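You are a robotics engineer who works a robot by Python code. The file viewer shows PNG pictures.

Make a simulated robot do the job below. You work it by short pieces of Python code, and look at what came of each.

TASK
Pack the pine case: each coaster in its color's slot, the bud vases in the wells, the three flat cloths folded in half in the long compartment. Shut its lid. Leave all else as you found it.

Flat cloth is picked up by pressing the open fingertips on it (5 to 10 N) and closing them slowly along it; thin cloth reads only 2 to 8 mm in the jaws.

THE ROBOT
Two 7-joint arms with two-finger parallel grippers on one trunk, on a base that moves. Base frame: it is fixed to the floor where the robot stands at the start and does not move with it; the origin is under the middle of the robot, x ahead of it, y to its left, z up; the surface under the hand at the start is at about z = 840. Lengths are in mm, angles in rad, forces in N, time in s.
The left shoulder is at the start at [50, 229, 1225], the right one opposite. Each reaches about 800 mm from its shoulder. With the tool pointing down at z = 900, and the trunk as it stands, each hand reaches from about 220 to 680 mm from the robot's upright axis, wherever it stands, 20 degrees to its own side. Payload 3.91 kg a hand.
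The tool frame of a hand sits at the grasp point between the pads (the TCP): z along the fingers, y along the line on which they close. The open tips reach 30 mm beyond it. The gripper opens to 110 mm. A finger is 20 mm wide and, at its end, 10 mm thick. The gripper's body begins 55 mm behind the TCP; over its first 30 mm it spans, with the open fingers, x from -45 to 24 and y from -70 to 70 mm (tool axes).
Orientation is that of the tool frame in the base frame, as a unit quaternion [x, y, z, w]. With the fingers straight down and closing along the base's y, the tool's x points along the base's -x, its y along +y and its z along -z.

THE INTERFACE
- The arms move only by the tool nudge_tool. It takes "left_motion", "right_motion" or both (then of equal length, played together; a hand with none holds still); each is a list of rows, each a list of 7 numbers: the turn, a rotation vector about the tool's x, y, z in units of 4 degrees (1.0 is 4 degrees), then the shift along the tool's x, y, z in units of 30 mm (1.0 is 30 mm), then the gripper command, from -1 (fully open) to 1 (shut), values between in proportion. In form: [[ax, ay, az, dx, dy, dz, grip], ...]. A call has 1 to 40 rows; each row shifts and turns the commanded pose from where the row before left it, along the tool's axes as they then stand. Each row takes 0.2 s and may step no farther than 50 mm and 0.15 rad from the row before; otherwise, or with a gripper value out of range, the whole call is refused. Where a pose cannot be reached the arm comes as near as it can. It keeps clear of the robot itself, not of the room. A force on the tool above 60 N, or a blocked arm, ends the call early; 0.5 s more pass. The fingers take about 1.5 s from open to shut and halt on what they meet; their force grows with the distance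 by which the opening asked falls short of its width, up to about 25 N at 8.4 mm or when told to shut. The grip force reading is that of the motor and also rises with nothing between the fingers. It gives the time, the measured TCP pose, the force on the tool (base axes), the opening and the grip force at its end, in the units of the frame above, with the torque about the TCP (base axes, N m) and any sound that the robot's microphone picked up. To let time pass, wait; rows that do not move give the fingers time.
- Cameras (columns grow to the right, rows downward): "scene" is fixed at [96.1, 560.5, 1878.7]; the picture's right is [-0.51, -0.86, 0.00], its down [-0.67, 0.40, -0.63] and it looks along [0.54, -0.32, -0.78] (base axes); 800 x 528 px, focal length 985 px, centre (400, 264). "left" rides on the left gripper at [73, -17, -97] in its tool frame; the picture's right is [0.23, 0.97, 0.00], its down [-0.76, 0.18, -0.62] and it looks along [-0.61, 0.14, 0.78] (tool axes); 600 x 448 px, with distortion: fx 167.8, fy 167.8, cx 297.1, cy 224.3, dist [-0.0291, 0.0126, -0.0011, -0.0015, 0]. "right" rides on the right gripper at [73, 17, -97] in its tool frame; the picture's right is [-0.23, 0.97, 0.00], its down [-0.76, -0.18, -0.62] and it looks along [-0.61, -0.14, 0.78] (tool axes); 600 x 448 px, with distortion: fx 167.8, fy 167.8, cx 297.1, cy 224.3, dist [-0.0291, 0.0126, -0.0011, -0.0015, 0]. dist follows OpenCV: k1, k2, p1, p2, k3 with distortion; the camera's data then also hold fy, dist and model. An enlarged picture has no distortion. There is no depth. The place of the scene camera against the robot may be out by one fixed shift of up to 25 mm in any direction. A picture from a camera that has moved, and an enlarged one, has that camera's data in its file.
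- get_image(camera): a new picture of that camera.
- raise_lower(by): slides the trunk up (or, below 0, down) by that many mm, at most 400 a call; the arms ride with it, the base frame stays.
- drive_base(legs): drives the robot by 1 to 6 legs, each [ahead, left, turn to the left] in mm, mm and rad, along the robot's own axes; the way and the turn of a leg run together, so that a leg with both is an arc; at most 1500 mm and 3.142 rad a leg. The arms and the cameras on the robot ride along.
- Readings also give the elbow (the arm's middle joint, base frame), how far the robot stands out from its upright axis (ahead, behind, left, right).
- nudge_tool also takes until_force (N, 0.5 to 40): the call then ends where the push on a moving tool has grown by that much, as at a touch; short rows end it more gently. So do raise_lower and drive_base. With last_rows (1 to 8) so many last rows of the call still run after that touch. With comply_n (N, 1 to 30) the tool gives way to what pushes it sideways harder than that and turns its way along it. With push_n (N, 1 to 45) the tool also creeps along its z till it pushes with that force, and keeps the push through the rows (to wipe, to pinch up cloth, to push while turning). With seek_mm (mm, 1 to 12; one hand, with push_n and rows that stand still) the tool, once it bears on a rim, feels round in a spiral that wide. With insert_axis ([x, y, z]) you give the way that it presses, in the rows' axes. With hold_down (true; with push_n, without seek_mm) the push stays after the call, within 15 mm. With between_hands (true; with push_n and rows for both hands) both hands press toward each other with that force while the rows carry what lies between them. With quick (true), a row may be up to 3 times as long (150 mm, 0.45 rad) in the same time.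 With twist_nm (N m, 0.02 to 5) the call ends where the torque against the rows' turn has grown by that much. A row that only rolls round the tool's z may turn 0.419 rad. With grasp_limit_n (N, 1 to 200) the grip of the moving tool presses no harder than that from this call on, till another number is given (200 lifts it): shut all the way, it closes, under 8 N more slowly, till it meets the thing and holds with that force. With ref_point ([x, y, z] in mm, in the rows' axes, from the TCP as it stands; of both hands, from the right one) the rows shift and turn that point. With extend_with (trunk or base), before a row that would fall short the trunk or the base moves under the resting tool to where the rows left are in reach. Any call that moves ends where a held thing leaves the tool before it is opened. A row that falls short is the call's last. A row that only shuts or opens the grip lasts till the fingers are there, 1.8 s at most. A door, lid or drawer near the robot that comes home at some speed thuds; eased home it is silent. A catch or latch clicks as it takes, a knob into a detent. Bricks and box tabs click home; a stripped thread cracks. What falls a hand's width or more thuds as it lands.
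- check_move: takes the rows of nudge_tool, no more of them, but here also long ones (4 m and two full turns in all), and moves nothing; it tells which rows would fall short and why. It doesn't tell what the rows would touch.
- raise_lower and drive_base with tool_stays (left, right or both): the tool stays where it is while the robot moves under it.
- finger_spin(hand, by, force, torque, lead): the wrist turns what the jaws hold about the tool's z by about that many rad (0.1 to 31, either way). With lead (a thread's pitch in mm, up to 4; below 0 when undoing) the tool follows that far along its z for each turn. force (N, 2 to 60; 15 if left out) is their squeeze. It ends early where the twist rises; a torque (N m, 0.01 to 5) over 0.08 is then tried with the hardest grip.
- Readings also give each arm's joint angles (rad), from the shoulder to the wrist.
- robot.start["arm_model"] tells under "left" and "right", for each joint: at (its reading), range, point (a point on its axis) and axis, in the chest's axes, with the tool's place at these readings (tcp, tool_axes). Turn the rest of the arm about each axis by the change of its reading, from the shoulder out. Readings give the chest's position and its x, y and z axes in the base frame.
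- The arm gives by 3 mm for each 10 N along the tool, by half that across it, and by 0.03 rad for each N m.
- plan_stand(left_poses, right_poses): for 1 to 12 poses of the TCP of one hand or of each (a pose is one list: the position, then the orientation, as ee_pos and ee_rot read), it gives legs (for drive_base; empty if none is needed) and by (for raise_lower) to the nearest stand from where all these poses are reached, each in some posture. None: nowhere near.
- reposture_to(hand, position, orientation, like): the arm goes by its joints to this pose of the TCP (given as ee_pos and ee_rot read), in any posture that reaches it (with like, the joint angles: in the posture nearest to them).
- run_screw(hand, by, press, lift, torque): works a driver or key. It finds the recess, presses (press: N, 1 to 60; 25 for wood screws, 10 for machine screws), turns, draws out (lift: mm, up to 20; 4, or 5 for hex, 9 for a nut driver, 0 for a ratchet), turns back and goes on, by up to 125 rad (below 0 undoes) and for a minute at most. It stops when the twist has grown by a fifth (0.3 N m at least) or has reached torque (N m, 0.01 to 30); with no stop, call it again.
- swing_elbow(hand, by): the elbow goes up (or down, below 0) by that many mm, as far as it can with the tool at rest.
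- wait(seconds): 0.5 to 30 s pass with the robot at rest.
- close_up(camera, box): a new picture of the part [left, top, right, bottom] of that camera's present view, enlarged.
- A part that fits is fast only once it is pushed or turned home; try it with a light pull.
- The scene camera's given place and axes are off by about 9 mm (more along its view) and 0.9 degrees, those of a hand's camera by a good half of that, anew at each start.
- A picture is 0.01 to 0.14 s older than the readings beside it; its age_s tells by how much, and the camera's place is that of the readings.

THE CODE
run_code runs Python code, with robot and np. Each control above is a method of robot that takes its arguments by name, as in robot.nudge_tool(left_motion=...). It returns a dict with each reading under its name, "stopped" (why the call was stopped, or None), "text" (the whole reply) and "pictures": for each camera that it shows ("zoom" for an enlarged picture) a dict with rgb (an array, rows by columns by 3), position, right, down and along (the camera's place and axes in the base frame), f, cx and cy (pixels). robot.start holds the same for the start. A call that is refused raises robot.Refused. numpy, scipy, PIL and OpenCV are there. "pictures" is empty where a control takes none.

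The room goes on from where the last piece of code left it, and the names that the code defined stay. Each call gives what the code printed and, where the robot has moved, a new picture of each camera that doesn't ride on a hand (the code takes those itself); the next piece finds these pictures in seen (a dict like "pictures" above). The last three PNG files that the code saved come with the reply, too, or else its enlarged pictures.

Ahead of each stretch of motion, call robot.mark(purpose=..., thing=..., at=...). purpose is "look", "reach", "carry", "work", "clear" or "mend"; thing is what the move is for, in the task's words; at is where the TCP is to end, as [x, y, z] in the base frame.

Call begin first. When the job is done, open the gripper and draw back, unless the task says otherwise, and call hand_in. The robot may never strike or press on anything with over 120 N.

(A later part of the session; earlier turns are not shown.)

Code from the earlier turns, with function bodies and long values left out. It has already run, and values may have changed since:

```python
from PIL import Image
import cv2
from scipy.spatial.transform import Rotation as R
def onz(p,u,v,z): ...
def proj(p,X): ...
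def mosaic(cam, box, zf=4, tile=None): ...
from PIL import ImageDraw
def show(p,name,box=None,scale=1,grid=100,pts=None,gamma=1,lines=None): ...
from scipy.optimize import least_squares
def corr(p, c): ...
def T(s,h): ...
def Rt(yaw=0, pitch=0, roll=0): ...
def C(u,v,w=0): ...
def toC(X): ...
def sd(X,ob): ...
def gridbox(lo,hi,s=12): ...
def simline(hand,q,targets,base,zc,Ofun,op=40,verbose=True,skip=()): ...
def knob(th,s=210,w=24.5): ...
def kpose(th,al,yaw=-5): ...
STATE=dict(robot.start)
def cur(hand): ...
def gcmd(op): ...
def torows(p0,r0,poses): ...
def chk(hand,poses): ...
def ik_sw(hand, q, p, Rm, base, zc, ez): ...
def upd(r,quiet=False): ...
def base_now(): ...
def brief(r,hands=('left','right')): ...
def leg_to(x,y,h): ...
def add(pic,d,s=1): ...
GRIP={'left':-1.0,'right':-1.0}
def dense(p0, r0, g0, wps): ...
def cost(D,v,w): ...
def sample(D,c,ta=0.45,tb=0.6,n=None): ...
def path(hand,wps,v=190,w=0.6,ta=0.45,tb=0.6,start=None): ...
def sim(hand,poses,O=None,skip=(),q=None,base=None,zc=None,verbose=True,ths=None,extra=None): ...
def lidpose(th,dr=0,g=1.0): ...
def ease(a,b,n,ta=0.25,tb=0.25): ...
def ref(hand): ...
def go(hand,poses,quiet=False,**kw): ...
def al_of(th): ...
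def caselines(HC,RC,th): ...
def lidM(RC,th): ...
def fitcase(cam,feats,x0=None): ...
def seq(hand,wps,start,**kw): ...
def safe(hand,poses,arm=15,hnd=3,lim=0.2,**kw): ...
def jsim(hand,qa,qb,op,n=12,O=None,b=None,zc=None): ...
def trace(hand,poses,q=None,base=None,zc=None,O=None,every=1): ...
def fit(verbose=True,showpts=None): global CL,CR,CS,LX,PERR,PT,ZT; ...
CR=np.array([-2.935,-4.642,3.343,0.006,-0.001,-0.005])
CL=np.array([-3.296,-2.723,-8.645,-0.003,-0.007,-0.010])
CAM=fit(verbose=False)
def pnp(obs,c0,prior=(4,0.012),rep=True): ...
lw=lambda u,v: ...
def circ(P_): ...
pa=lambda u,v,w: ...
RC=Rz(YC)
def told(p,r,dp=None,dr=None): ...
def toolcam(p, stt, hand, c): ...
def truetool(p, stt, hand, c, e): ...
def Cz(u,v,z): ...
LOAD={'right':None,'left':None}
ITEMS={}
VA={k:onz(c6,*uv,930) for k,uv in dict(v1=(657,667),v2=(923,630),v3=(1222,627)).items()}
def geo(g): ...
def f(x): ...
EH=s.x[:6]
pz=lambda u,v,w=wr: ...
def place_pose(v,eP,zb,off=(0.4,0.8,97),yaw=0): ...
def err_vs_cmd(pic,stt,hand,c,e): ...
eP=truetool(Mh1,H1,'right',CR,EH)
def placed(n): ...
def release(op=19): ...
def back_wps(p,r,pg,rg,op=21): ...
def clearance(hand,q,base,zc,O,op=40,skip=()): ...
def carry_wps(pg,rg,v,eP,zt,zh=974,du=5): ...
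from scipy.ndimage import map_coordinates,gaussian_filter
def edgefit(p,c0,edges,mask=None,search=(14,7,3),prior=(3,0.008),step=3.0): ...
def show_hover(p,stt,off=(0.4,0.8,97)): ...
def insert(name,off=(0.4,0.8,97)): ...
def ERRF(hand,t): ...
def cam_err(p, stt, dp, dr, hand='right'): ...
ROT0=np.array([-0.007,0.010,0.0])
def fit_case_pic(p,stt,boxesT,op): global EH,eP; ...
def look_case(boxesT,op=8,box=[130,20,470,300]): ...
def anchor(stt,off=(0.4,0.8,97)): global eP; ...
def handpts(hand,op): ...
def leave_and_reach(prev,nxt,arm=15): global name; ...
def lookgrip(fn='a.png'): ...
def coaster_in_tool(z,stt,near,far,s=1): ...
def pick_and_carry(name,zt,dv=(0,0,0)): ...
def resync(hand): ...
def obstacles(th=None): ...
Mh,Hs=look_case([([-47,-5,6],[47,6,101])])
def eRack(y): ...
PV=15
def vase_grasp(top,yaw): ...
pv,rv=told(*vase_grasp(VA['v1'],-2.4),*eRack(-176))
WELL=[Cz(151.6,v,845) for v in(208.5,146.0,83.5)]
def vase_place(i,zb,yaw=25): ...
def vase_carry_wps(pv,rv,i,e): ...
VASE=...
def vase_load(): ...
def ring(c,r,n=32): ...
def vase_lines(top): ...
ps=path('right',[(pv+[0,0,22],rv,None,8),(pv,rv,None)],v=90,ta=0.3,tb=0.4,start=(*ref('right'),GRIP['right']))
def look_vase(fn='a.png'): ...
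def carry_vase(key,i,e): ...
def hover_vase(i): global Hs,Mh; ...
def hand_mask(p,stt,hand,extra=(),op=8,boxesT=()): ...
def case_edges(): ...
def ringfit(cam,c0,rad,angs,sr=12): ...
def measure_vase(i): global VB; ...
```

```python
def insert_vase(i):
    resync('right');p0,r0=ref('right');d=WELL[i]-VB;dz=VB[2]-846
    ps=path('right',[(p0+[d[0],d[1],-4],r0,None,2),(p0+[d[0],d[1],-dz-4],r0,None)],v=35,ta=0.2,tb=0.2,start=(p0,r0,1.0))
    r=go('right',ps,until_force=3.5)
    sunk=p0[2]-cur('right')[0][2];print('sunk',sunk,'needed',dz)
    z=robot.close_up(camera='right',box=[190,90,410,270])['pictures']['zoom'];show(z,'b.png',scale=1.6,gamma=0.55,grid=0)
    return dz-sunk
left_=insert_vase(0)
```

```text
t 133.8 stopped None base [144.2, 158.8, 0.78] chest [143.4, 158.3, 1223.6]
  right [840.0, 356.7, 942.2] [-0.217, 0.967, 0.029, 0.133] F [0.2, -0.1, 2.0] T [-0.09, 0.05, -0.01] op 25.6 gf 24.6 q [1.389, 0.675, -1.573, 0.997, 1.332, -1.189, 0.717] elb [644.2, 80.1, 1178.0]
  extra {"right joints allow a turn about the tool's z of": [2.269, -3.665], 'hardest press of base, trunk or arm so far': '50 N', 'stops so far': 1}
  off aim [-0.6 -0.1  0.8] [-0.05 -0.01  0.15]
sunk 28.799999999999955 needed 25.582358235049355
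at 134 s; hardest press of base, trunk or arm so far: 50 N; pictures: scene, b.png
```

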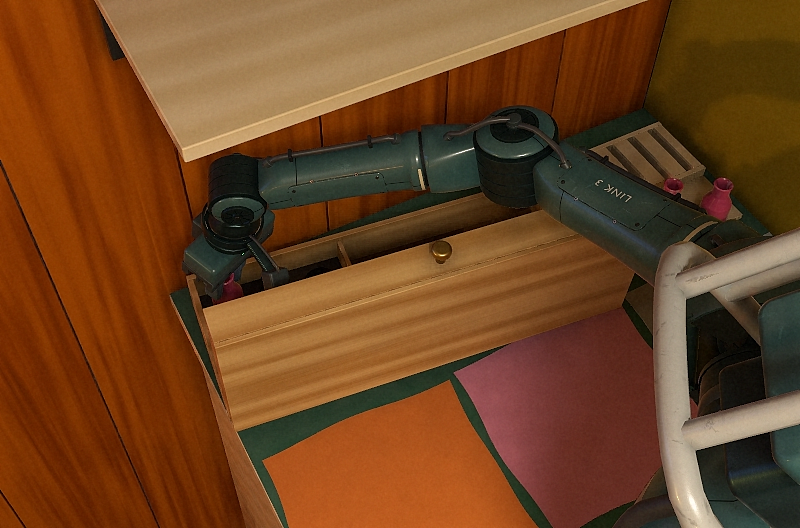

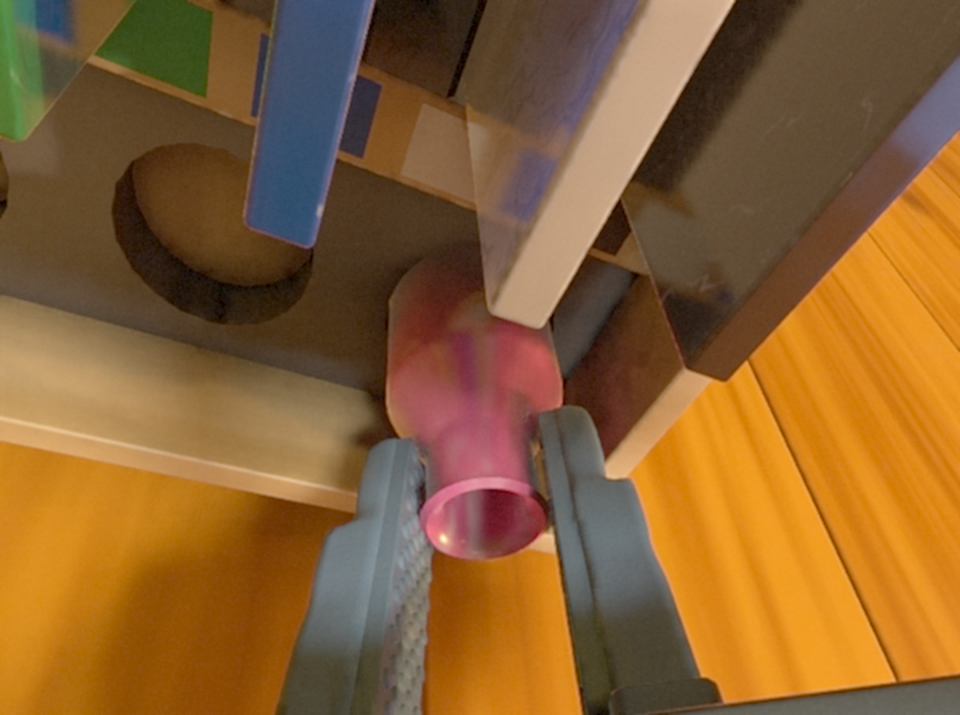

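```python
def placed_vase(key,i):
    top=np.r_[WELL[i][:2],929];ITEMS[key]=(top,RC,[-17,-17,-85],[17,17,-28]);ITEMS[key+'n']=(top,RC,[-11,-11,-28],[11,11,0]);LOAD['right']=None
def leave_vase(key,i,nxt,e):
    placed_vase(key,i);p_,r_=ref('right')
    pv,rv=told(*vase_grasp(VA[nxt]+[0,0,1],-2.4),*e)
    wps=[(p_+[0,0,40],r_,None,14),(Cz(152,toC(p_)[1]-50,1000),Rt(20,PV),None,30),(Cz(150,-225,1000),Rt(3,PV),None,70),(pv+[14,8,52],rv,None,22),(pv+[0,0,26],rv,None,8),(pv,rv,None)]
    ps=path('right',wps,v=220,w=0.7,tb=0.7,start=(p_,r_,gcmd(43)));safe('right',ps,hnd=2)
    robot.mark(purpose='clear',thing='bud vase',at=(p_+[0,0,40]).round().tolist());release(43)
    robot.mark(purpose='reach',thing='next bud vase',at=pv.round().tolist())
    go('right',ps);return pv,rv
pv,rv=leave_vase('v1',0,'v2',eRack(-215))
zv=look_vase()
```

```text
sim 19 rows q [ 1.48  2.36 -1.88  1.84  1.44 -0.95  0.34] elb [ 357. -279. 1235.] err 0.0 lim 0.19 [('finger-v2', 2), ('finger-v1n', 5), ('finger-v2n', 7), ('finger-v3n', 11), ('finger-v3', 11)]
t 138.7 stopped None base [144.2, 158.8, 0.78] chest [143.7, 158.4, 1221.9]
  right [681.9, -230.3, 944.6] [0.02, 0.991, -0.002, 0.132] F [-0.2, 0.3, 0.7] T [-0.05, 0.01, -0.01] op 43.6 gf 0.1 q [1.504, 2.368, -1.869, 1.84, 1.433, -0.974, 0.335] elb [354.0, -280.1, 1230.0]
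  extra {"right joints allow a turn about the tool's z of": [2.793, -3.316], 'hardest press of base, trunk or arm so far': '50 N', 'stops so far': 1}
  off aim [ 0.2 -0.9  2.2] [-0.1   0.05  0.1 ]
at 139 s; hardest press of base, trunk or arm so far: 50 N; pictures: scene, a.png
```

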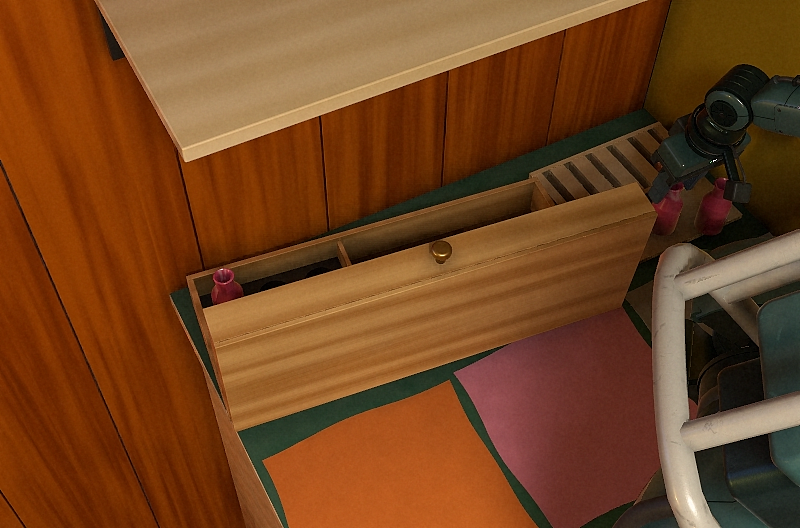

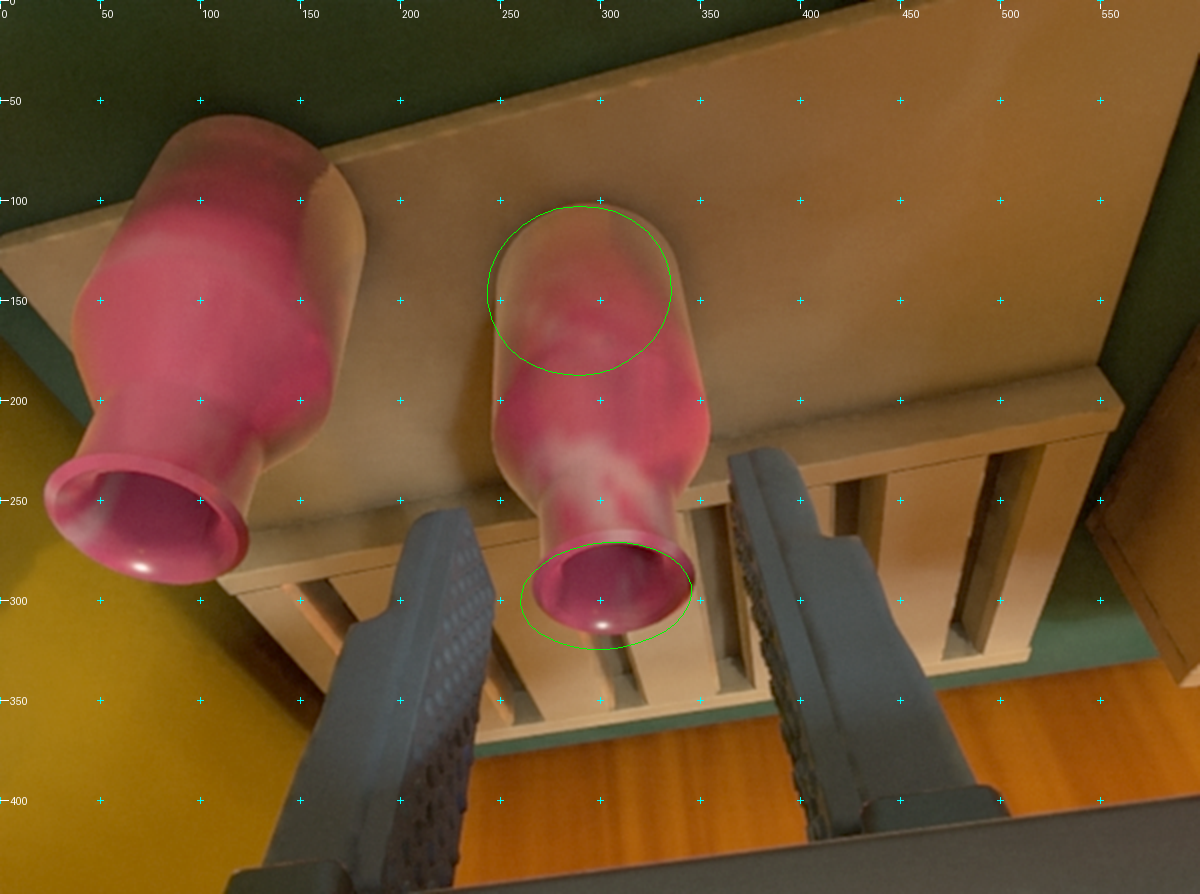

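```python
resync('right');p_,r_=ref('right')
r=go('right',[(p_+[0,1.0,-2.0],r_,1.0)])
assert 22<r['right_opening']<28
def hover_vase(i):
    global Mh,Hs
    Hs=dict(STATE);Mh=mosaic('right',[110,0,490,300],5);measure_vase(i)
r=carry_vase('v2',1,(np.array([2.,-1.5,-5.5]),ROT0))
hover_vase(1)
```

```text
t 139.3 stopped None base [144.2, 158.8, 0.78] chest [143.6, 158.5, 1222.0]
  right [681.1, -228.7, 942.7] [0.02, 0.991, -0.002, 0.132] F [-0.5, 0.2, 2.8] T [0.01, -0.03, 0.0] op 24.8 gf 25.1 q [1.504, 2.367, -1.876, 1.843, 1.429, -0.967, 0.34] elb [354.0, -280.1, 1230.0]
  extra {"right joints allow a turn about the tool's z of": [2.793, -3.316], 'hardest press of base, trunk or arm so far': '50 N', 'stops so far': 1}
  off aim [-0.8  0.6  0.1] [-0.05  0.03  0.05]
sim 20 rows q [ 1.4   0.91 -1.51  1.29  1.3  -1.27  0.76] elb [ 648.    7. 1188.] err 0.0 lim 0.18 [('load-ribs', 8), ('load-caseF', 9), ('elbow-rightwall', 17), ('load-div', 20), ('load-caseR', 22)]
t 143.8 stopped None base [144.2, 158.8, 0.78] chest [144.0, 158.3, 1223.4]
  right [832.4, 295.1, 972.8] [-0.215, 0.967, 0.03, 0.132] F [0.0, 0.5, -0.3] T [-0.07, 0.03, -0.01] op 24.8 gf 25.0 q [1.396, 0.911, -1.513, 1.288, 1.306, -1.262, 0.759] elb [648.0, 7.9, 1189.0]
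  extra {"right joints allow a turn about the tool's z of": [2.269, -3.665], 'hardest press of base, trunk or arm so far': '50 N', 'stops so far': 1}
  off aim [ 0.3  0.5 -1.3] [-0.1   0.09  0.08]
edgefit n 112 median px 0.53
tool err (array([ 1.982, -2.147, -5.259]), array([-0.007,  0.009, -0.   ]))
ring shift [0.88 0.94] median 0.05
vase foot [152.6   146.865 -25.754] well [151.6 146.  -54.7]
at 144 s; hardest press of base, trunk or arm so far: 50 N; pictures: scene, a.png
```

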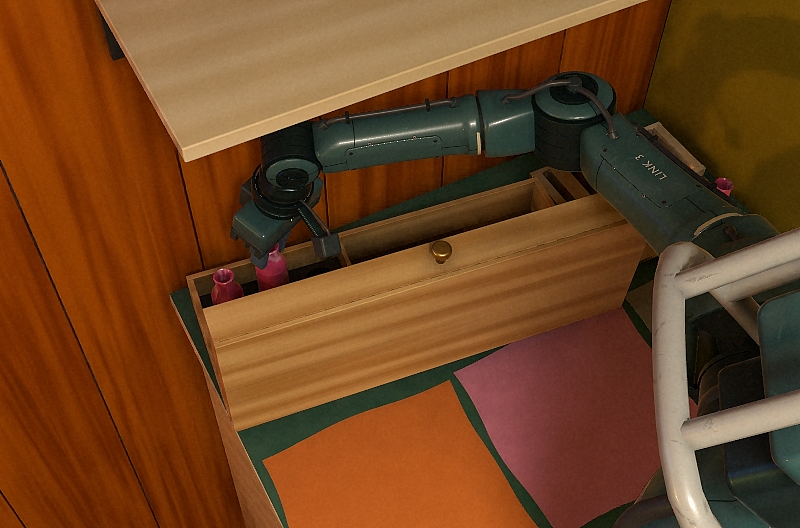

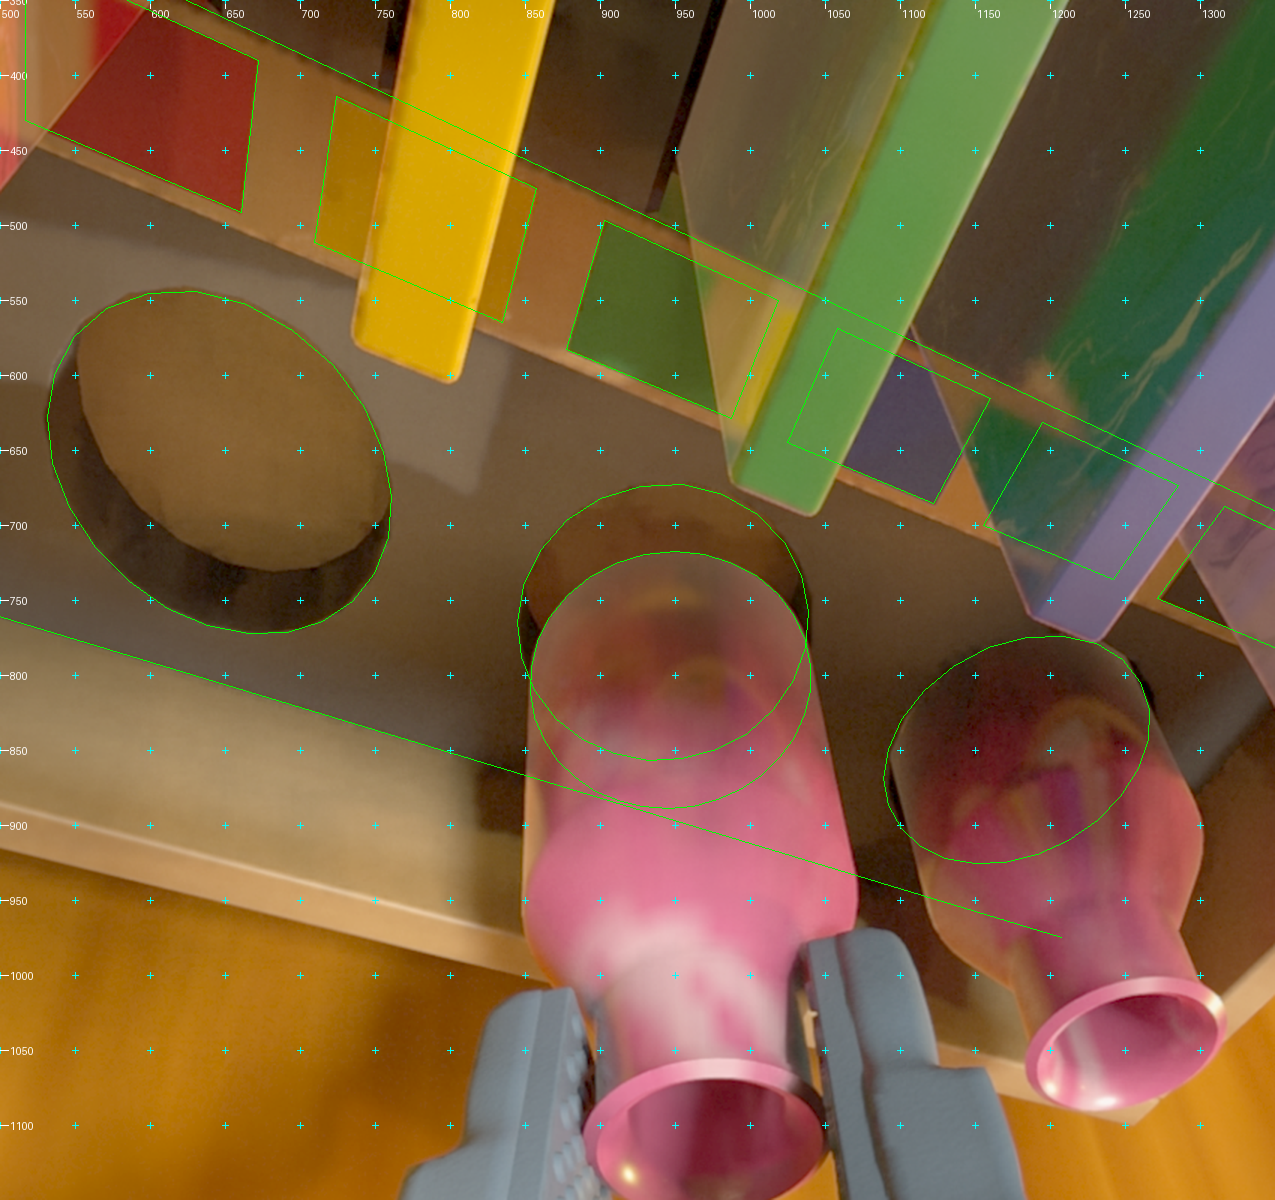

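```python
left_=insert_vase(1)
assert left_<2
placed_vase('v2',1);p_,r_=ref('right');PV=4
pv,rv=told(*vase_grasp(VA['v3']+[0,0,0],-2.4),*eRack(-290))
wps=[(p_+[0,0,40],r_,None,14),(Cz(152,toC(p_)[1]-50,1000),Rt(20,14),None,30),(Cz(145,-225,1000),Rt(3,8),None,80),(pv+[16,12,52],rv,None,22),(pv+[0,0,26],rv,None,8),(pv,rv,None)]
ps=path('right',wps,v=220,w=0.7,tb=0.7,start=(p_,r_,gcmd(43)));q=trace('right',ps,every=2)
```

```text
t 146.0 stopped stopped in row 6 (right hand): the force on the tool changed by as much as was asked; the commanded pose now lies on the row's line, as far along as the tool got base [144.2, 158.8, 0.78] chest [143.9, 158.3, 1223.4]
  right [831.1, 294.7, 943.2] [-0.215, 0.967, 0.03, 0.132] F [-0.2, 0.2, 0.7] T [-0.07, -0.02, -0.01] op 24.8 gf 25.2 q [1.34, 0.897, -1.517, 1.267, 1.283, -1.204, 0.764] elb [646.9, 9.9, 1177.0]
  extra {"right joints allow a turn about the tool's z of": [2.269, -3.665], 'hardest press of base, trunk or arm so far': '50 N', 'stops so far': 1, 'stopped in row 6 (right hand)': "the force on the tool changed by as much as was asked; the commanded pose now lies on the row's line, as far along as the tool got"}
  off aim [-0.2  0.3  2.3] [-0.05  0.05  0.04]
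sunk 29.59999999999991 needed 27.945521741898347
0 [831. 295. 954.] [ 647.    9. 1181.] [ 1.36  0.9  -1.51  1.28  1.29 -1.23  0.76] [('finger-v2n', 6), ('finger-v2', 15), ('finger-v1n', 17)]
2 [829. 251. 996.] [ 644.  -30. 1199.] [ 1.42  1.04 -1.49  1.41  1.32 -1.34  0.81] [('finger-v2n', 32), ('finger-c_green', 41), ('cam-lidF', 42)]
4 [ 814.  167. 1000.] [ 621. -102. 1207.] [ 1.41  1.28 -1.48  1.6   1.36 -1.35  0.85] [('cam-lidF', 42), ('finger-c_red', 51), ('cam-knob', 55)]
6 [ 799.   84. 1000.] [ 583. -163. 1218.] [ 1.38  1.52 -1.49  1.73  1.41 -1.33  0.82] [('cam-lidF', 41), ('finger-caseF', 69), ('elbow-shelf', 69)]
8 [ 783.   -0. 1000.] [ 537. -210. 1231.] [ 1.36  1.73 -1.51  1.78  1.47 -1.3   0.73] [('cam-lidF', 41), ('finger-caseF', 70), ('elbow-shelf', 73)]
10 [760. -82. 999.] [ 485. -243. 1244.] [ 1.35  1.94 -1.55  1.8   1.53 -1.27  0.6 ] [('cam-lidF', 34), ('cam-lidR', 36), ('elbow-rightwall', 61)]
12 [ 725. -160.  997.] [ 430. -265. 1255.] [ 1.35  2.13 -1.6   1.79  1.59 -1.23  0.43] [('elbow-rightwall', 36), ('upper-rightwall', 46), ('fore-rightwall', 46)]
14 [ 686. -237.  995.] [ 382. -275. 1260.] [ 1.37  2.29 -1.66  1.73  1.65 -1.22  0.23] [('elbow-rightwall', 23), ('upper-rightwall', 33), ('fore-rightwall', 33)]
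16 [ 652. -287.  968.] [ 353. -278. 1254.] [ 1.41  2.38 -1.78  1.67  1.66 -1.16  0.08] [('finger-v3n', 8), ('elbow-rightwall', 17), ('body-rightwall', 25)]
18 [ 651. -288.  942.] [ 358. -279. 1245.] [ 1.44  2.36 -1.87  1.64  1.64 -1.1   0.08] [('finger-v3', 2), ('finger-v3n', 8), ('elbow-rightwall', 17)]
at 146 s; hardest press of base, trunk or arm so far: 50 N; pictures: scene, b.png
```

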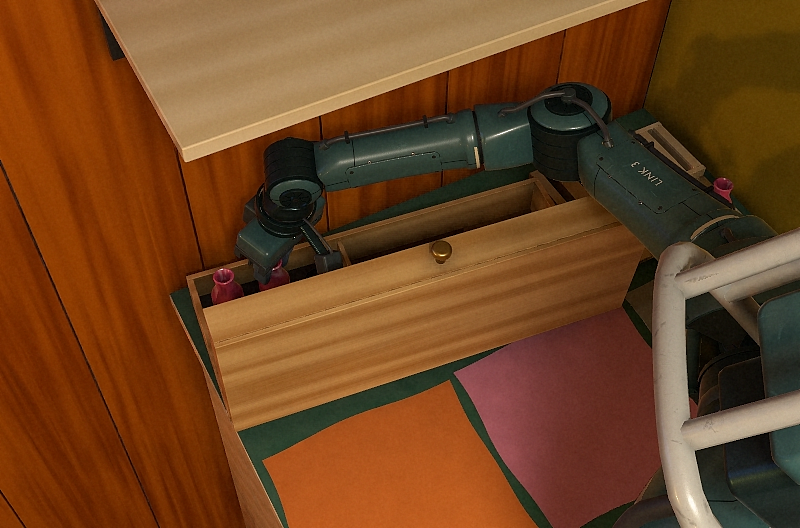

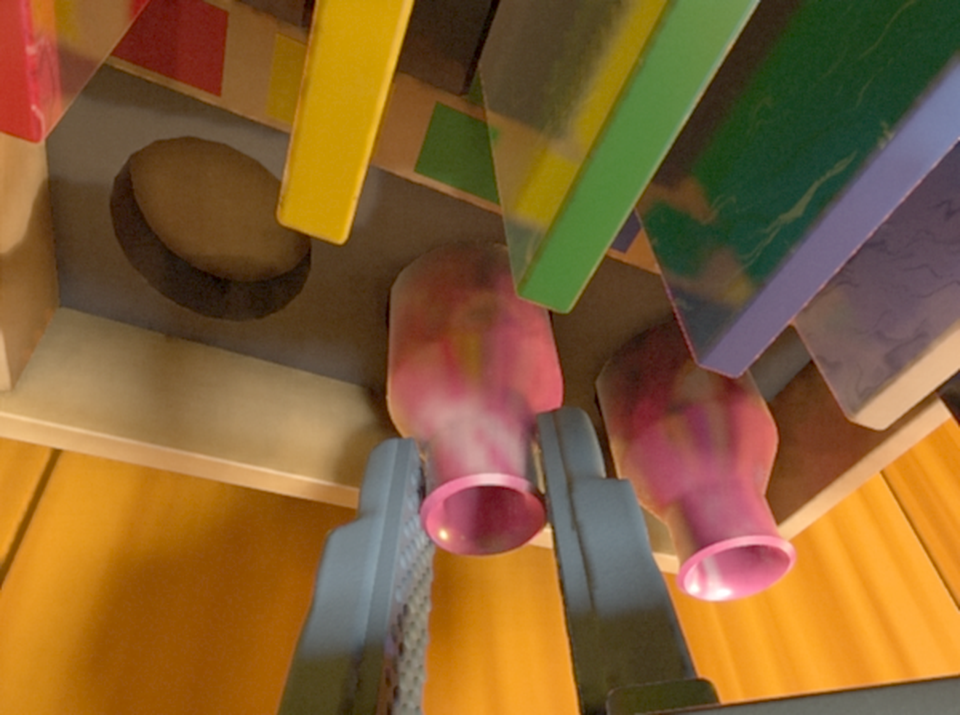

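```python
safe('right',ps,hnd=1.5)
robot.mark(purpose='clear',thing='bud vase',at=(p_+[0,0,40]).round().tolist());release(43)
robot.mark(purpose='reach',thing='third bud vase',at=pv.round().tolist())
r=go('right',ps)
zv=look_vase()
```

```text
sim 19 rows q [ 1.44  2.36 -1.87  1.64  1.64 -1.1   0.08] elb [ 358. -279. 1245.] err 0.0 lim 0.19 [('finger-v3', 2), ('finger-v2n', 6), ('finger-v3n', 8), ('finger-v2', 15), ('finger-v1n', 17)]
t 151.0 stopped None base [144.2, 158.8, 0.78] chest [143.7, 158.2, 1224.2]
  right [649.8, -288.5, 941.4] [0.023, 0.999, 0.003, 0.038] F [0.2, 0.3, 0.7] T [-0.06, 0.03, 0.0] op 42.8 gf 0.1 q [1.456, 2.361, -1.871, 1.642, 1.63, -1.112, 0.08] elb [357.1, -278.9, 1242.1]
  extra {"right joints allow a turn about the tool's z of": [2.967, -2.967], 'hardest press of base, trunk or arm so far': '50 N', 'stops so far': 1}
  off aim [-0.9 -0.9 -0.4] [ 0.26 -0.14 -0.22]
at 151 s; hardest press of base, trunk or arm so far: 50 N; pictures: scene, a.png
```

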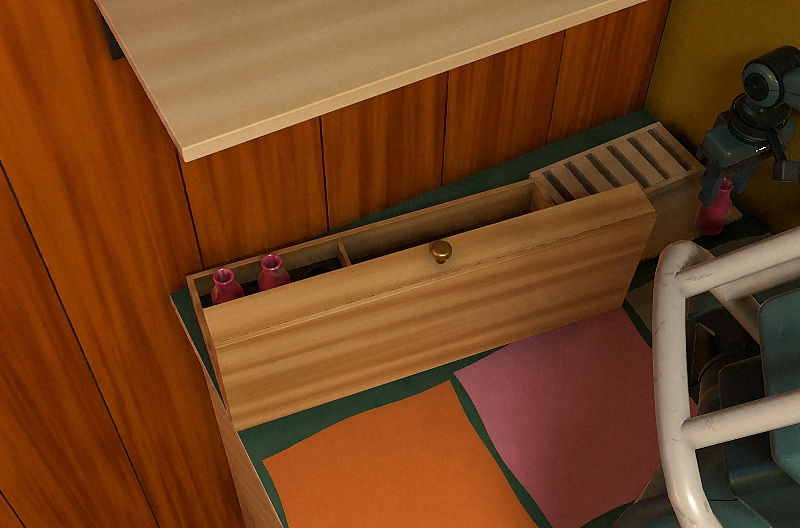

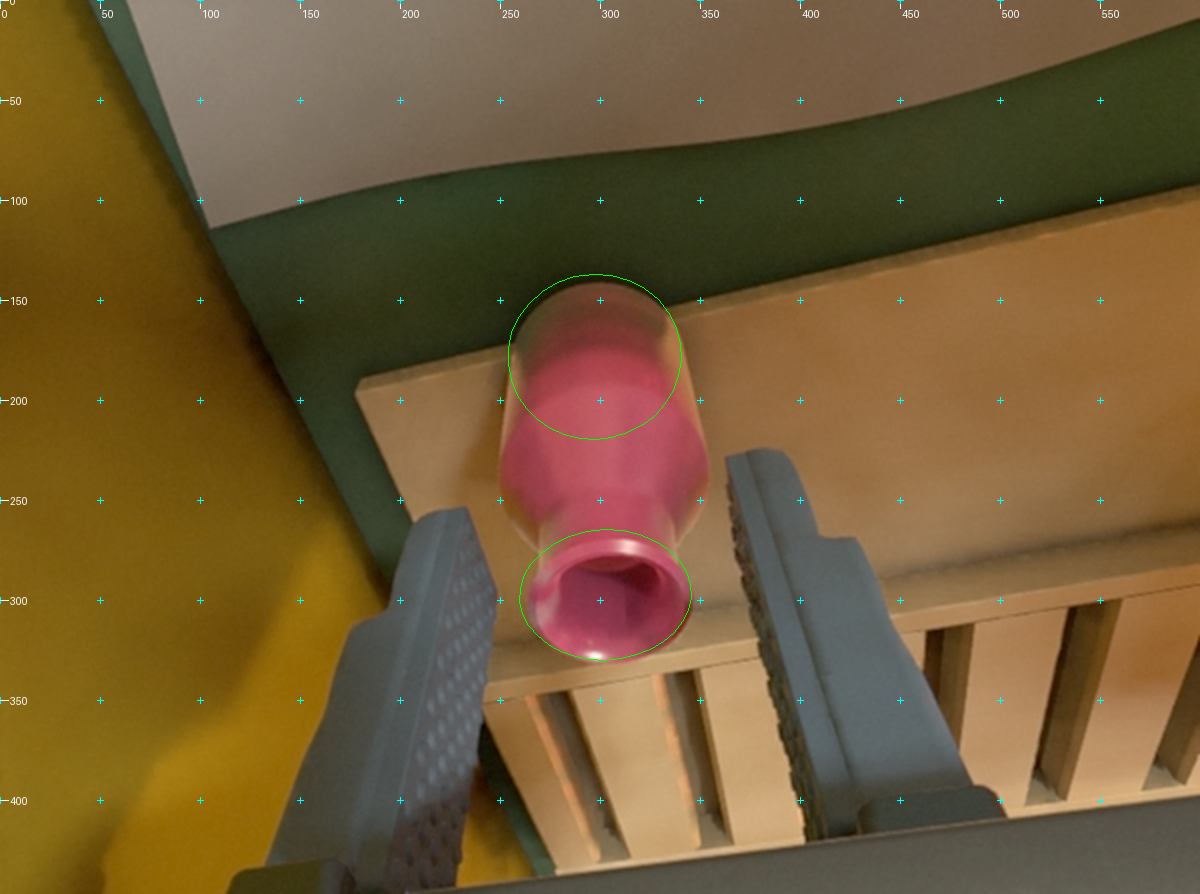

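```python
ST10=dict(STATE);MR10=mosaic('right',[150,0,600,200],3)
resync('right');p_,r_=ref('right')
r=go('right',[(p_+[1.0,0.3,0.5],r_,1.0)])
assert 22<r['right_opening']<28
r=carry_vase('v3',2,(np.array([2.,-1.5,-5.0]),ROT0))
hover_vase(2)
```

```text
t 151.7 stopped None base [144.2, 158.8, 0.78] chest [143.7, 158.3, 1224.2]
  right [650.5, -287.4, 942.2] [0.023, 0.999, 0.003, 0.038] F [0.1, 0.3, 1.6] T [-0.05, -0.02, -0.01] op 24.8 gf 24.7 q [1.454, 2.36, -1.868, 1.644, 1.632, -1.112, 0.084] elb [356.9, -278.9, 1243.0]
  extra {"right joints allow a turn about the tool's z of": [2.967, -2.967], 'hardest press of base, trunk or arm so far': '50 N', 'stops so far': 1}
  off aim [-0.3  0.8  0.3] [ 0.13 -0.07 -0.11]
sim 21 rows q [ 1.34  1.01 -1.41  1.28  1.42 -1.44  0.62] elb [ 644.  -23. 1185.] err 0.0 lim 0.19 [('load-ribs', 9), ('load-caseF', 9), ('load-div', 13), ('elbow-rightwall', 17), ('load-caseR', 22)]
t 156.3 stopped None base [144.2, 158.8, 0.78] chest [143.9, 158.1, 1223.7]
  right [824.0, 234.9, 972.6] [-0.216, 0.975, 0.012, 0.039] F [0.4, 0.4, -0.4] T [-0.07, 0.05, 0.0] op 24.8 gf 25.2 q [1.325, 1.004, -1.388, 1.281, 1.41, -1.44, 0.616] elb [643.9, -21.7, 1183.0]
  extra {"right joints allow a turn about the tool's z of": [2.269, -3.491], 'hardest press of base, trunk or arm so far': '50 N', 'stops so far': 1}
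  off aim [ 0.1  1.  -1.4] [ 0.22  0.13 -0.  ]
edgefit n 75 median px 0.7
tool err (array([ 1.848, -1.696, -6.023]), array([-0.008,  0.01 ,  0.001]))
ring shift [0.8  0.03] median 0.05
vase foot [151.989  84.761 -27.094] well [151.6  83.5 -54.7]
at 156 s; hardest press of base, trunk or arm so far: 50 N; pictures: scene, a.png
```

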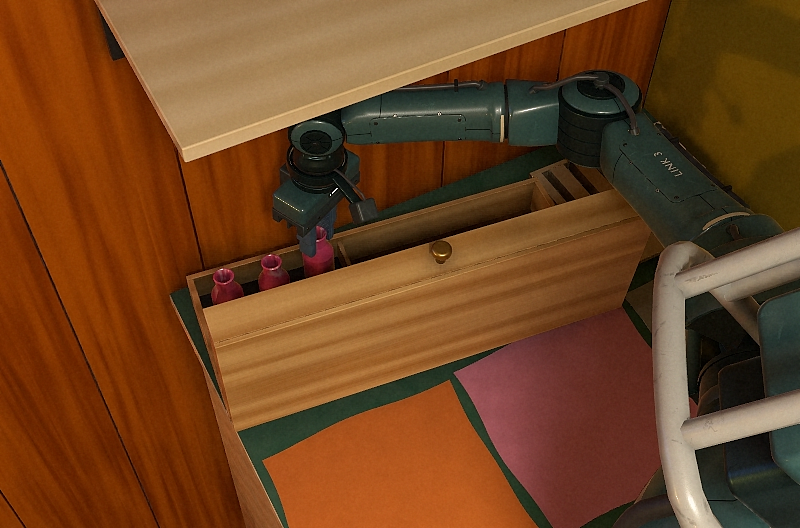

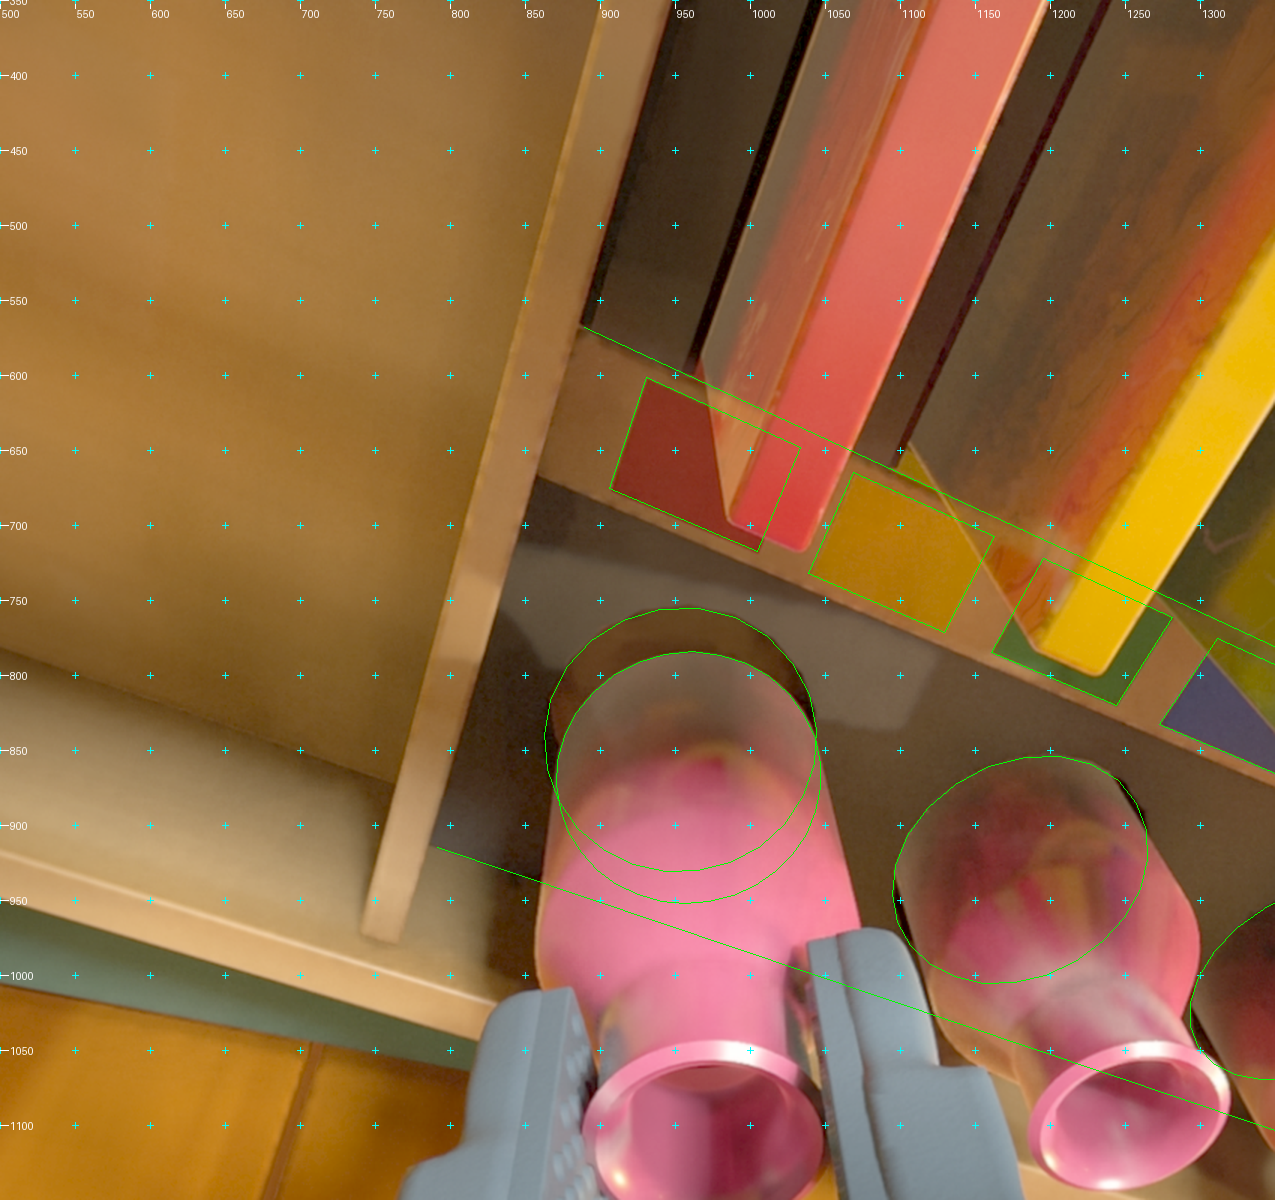

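```python
left_=insert_vase(2)
placed_vase('v3',2)
# cloth outlines from the first pictures
def outline(cam,mask,z=840):
    cs,_=cv2.findContours(mask.astype(np.uint8),cv2.RETR_EXTERNAL,cv2.CHAIN_APPROX_NONE);c=max(cs,key=cv2.contourArea)[::6,0]
    return np.array([onz(cam,u+.5,v+.5,z) for u,v in c])
def ortho(cam,x0,x1,y0,y1,z,s=2):
    xs=np.arange(x1,x0,-1/s);ys=np.arange(y1,y0,-1/s);Y,X=np.meshgrid(ys,xs);Pw=np.c_[X.ravel(),Y.ravel(),np.full(X.size,z)]
    uv=proj(cam,Pw).reshape(*X.shape,2).astype(np.float32)-.5;uv[((Pw-cam['position'])@cam['along']<1).reshape(X.shape)]=-9
    return cv2.remap(cam['rgb'],uv[...,0],uv[...,1],cv2.INTER_LINEAR)
def gridsave(im,fn,x1,y1,s,step=50):
    im=Image.fromarray(im);d=ImageDraw.Draw(im)
    for i in range(0,int(im.height/s),step):
        d.text((2,i*s),str(x1-i),fill=(255,255,255))
        for j in range(0,int(im.width/s),step):
            d.line([j*s-3,i*s,j*s+3,i*s],fill=(0,255,255));d.line([j*s,i*s-3,j*s,i*s+3],fill=(0,255,255))
            if i==0: d.text((j*s+2,10),str(y1-j),fill=(255,255,255))
    im.save(fn)
gridsave(ortho(CAM['R'],300,700,-400,450,841,1.8),'a.png',700,450,1.8)
gridsave(ortho(CAM['R1'],300,700,-400,450,841,1.8),'c.png',700,450,1.8)
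```

```text
t 158.1 stopped None base [144.2, 158.8, 0.78] chest [143.6, 158.1, 1223.8]
  right [822.9, 233.7, 943.2] [-0.216, 0.975, 0.012, 0.039] F [0.3, 0.0, 1.7] T [-0.05, 0.04, -0.01] op 24.8 gf 24.8 q [1.267, 0.993, -1.393, 1.26, 1.396, -1.377, 0.611] elb [642.0, -20.8, 1172.0]
  extra {"right joints allow a turn about the tool's z of": [2.269, -3.491], 'hardest press of base, trunk or arm so far': '50 N', 'stops so far': 1}
  off aim [-0.5 -0.   1.2] [ 0.11  0.06 -0.  ]
sunk 29.399999999999977 needed 26.606341694008847
at 158 s; hardest press of base, trunk or arm so far: 50 N; pictures: scene, b.png, a.png, c.png
```

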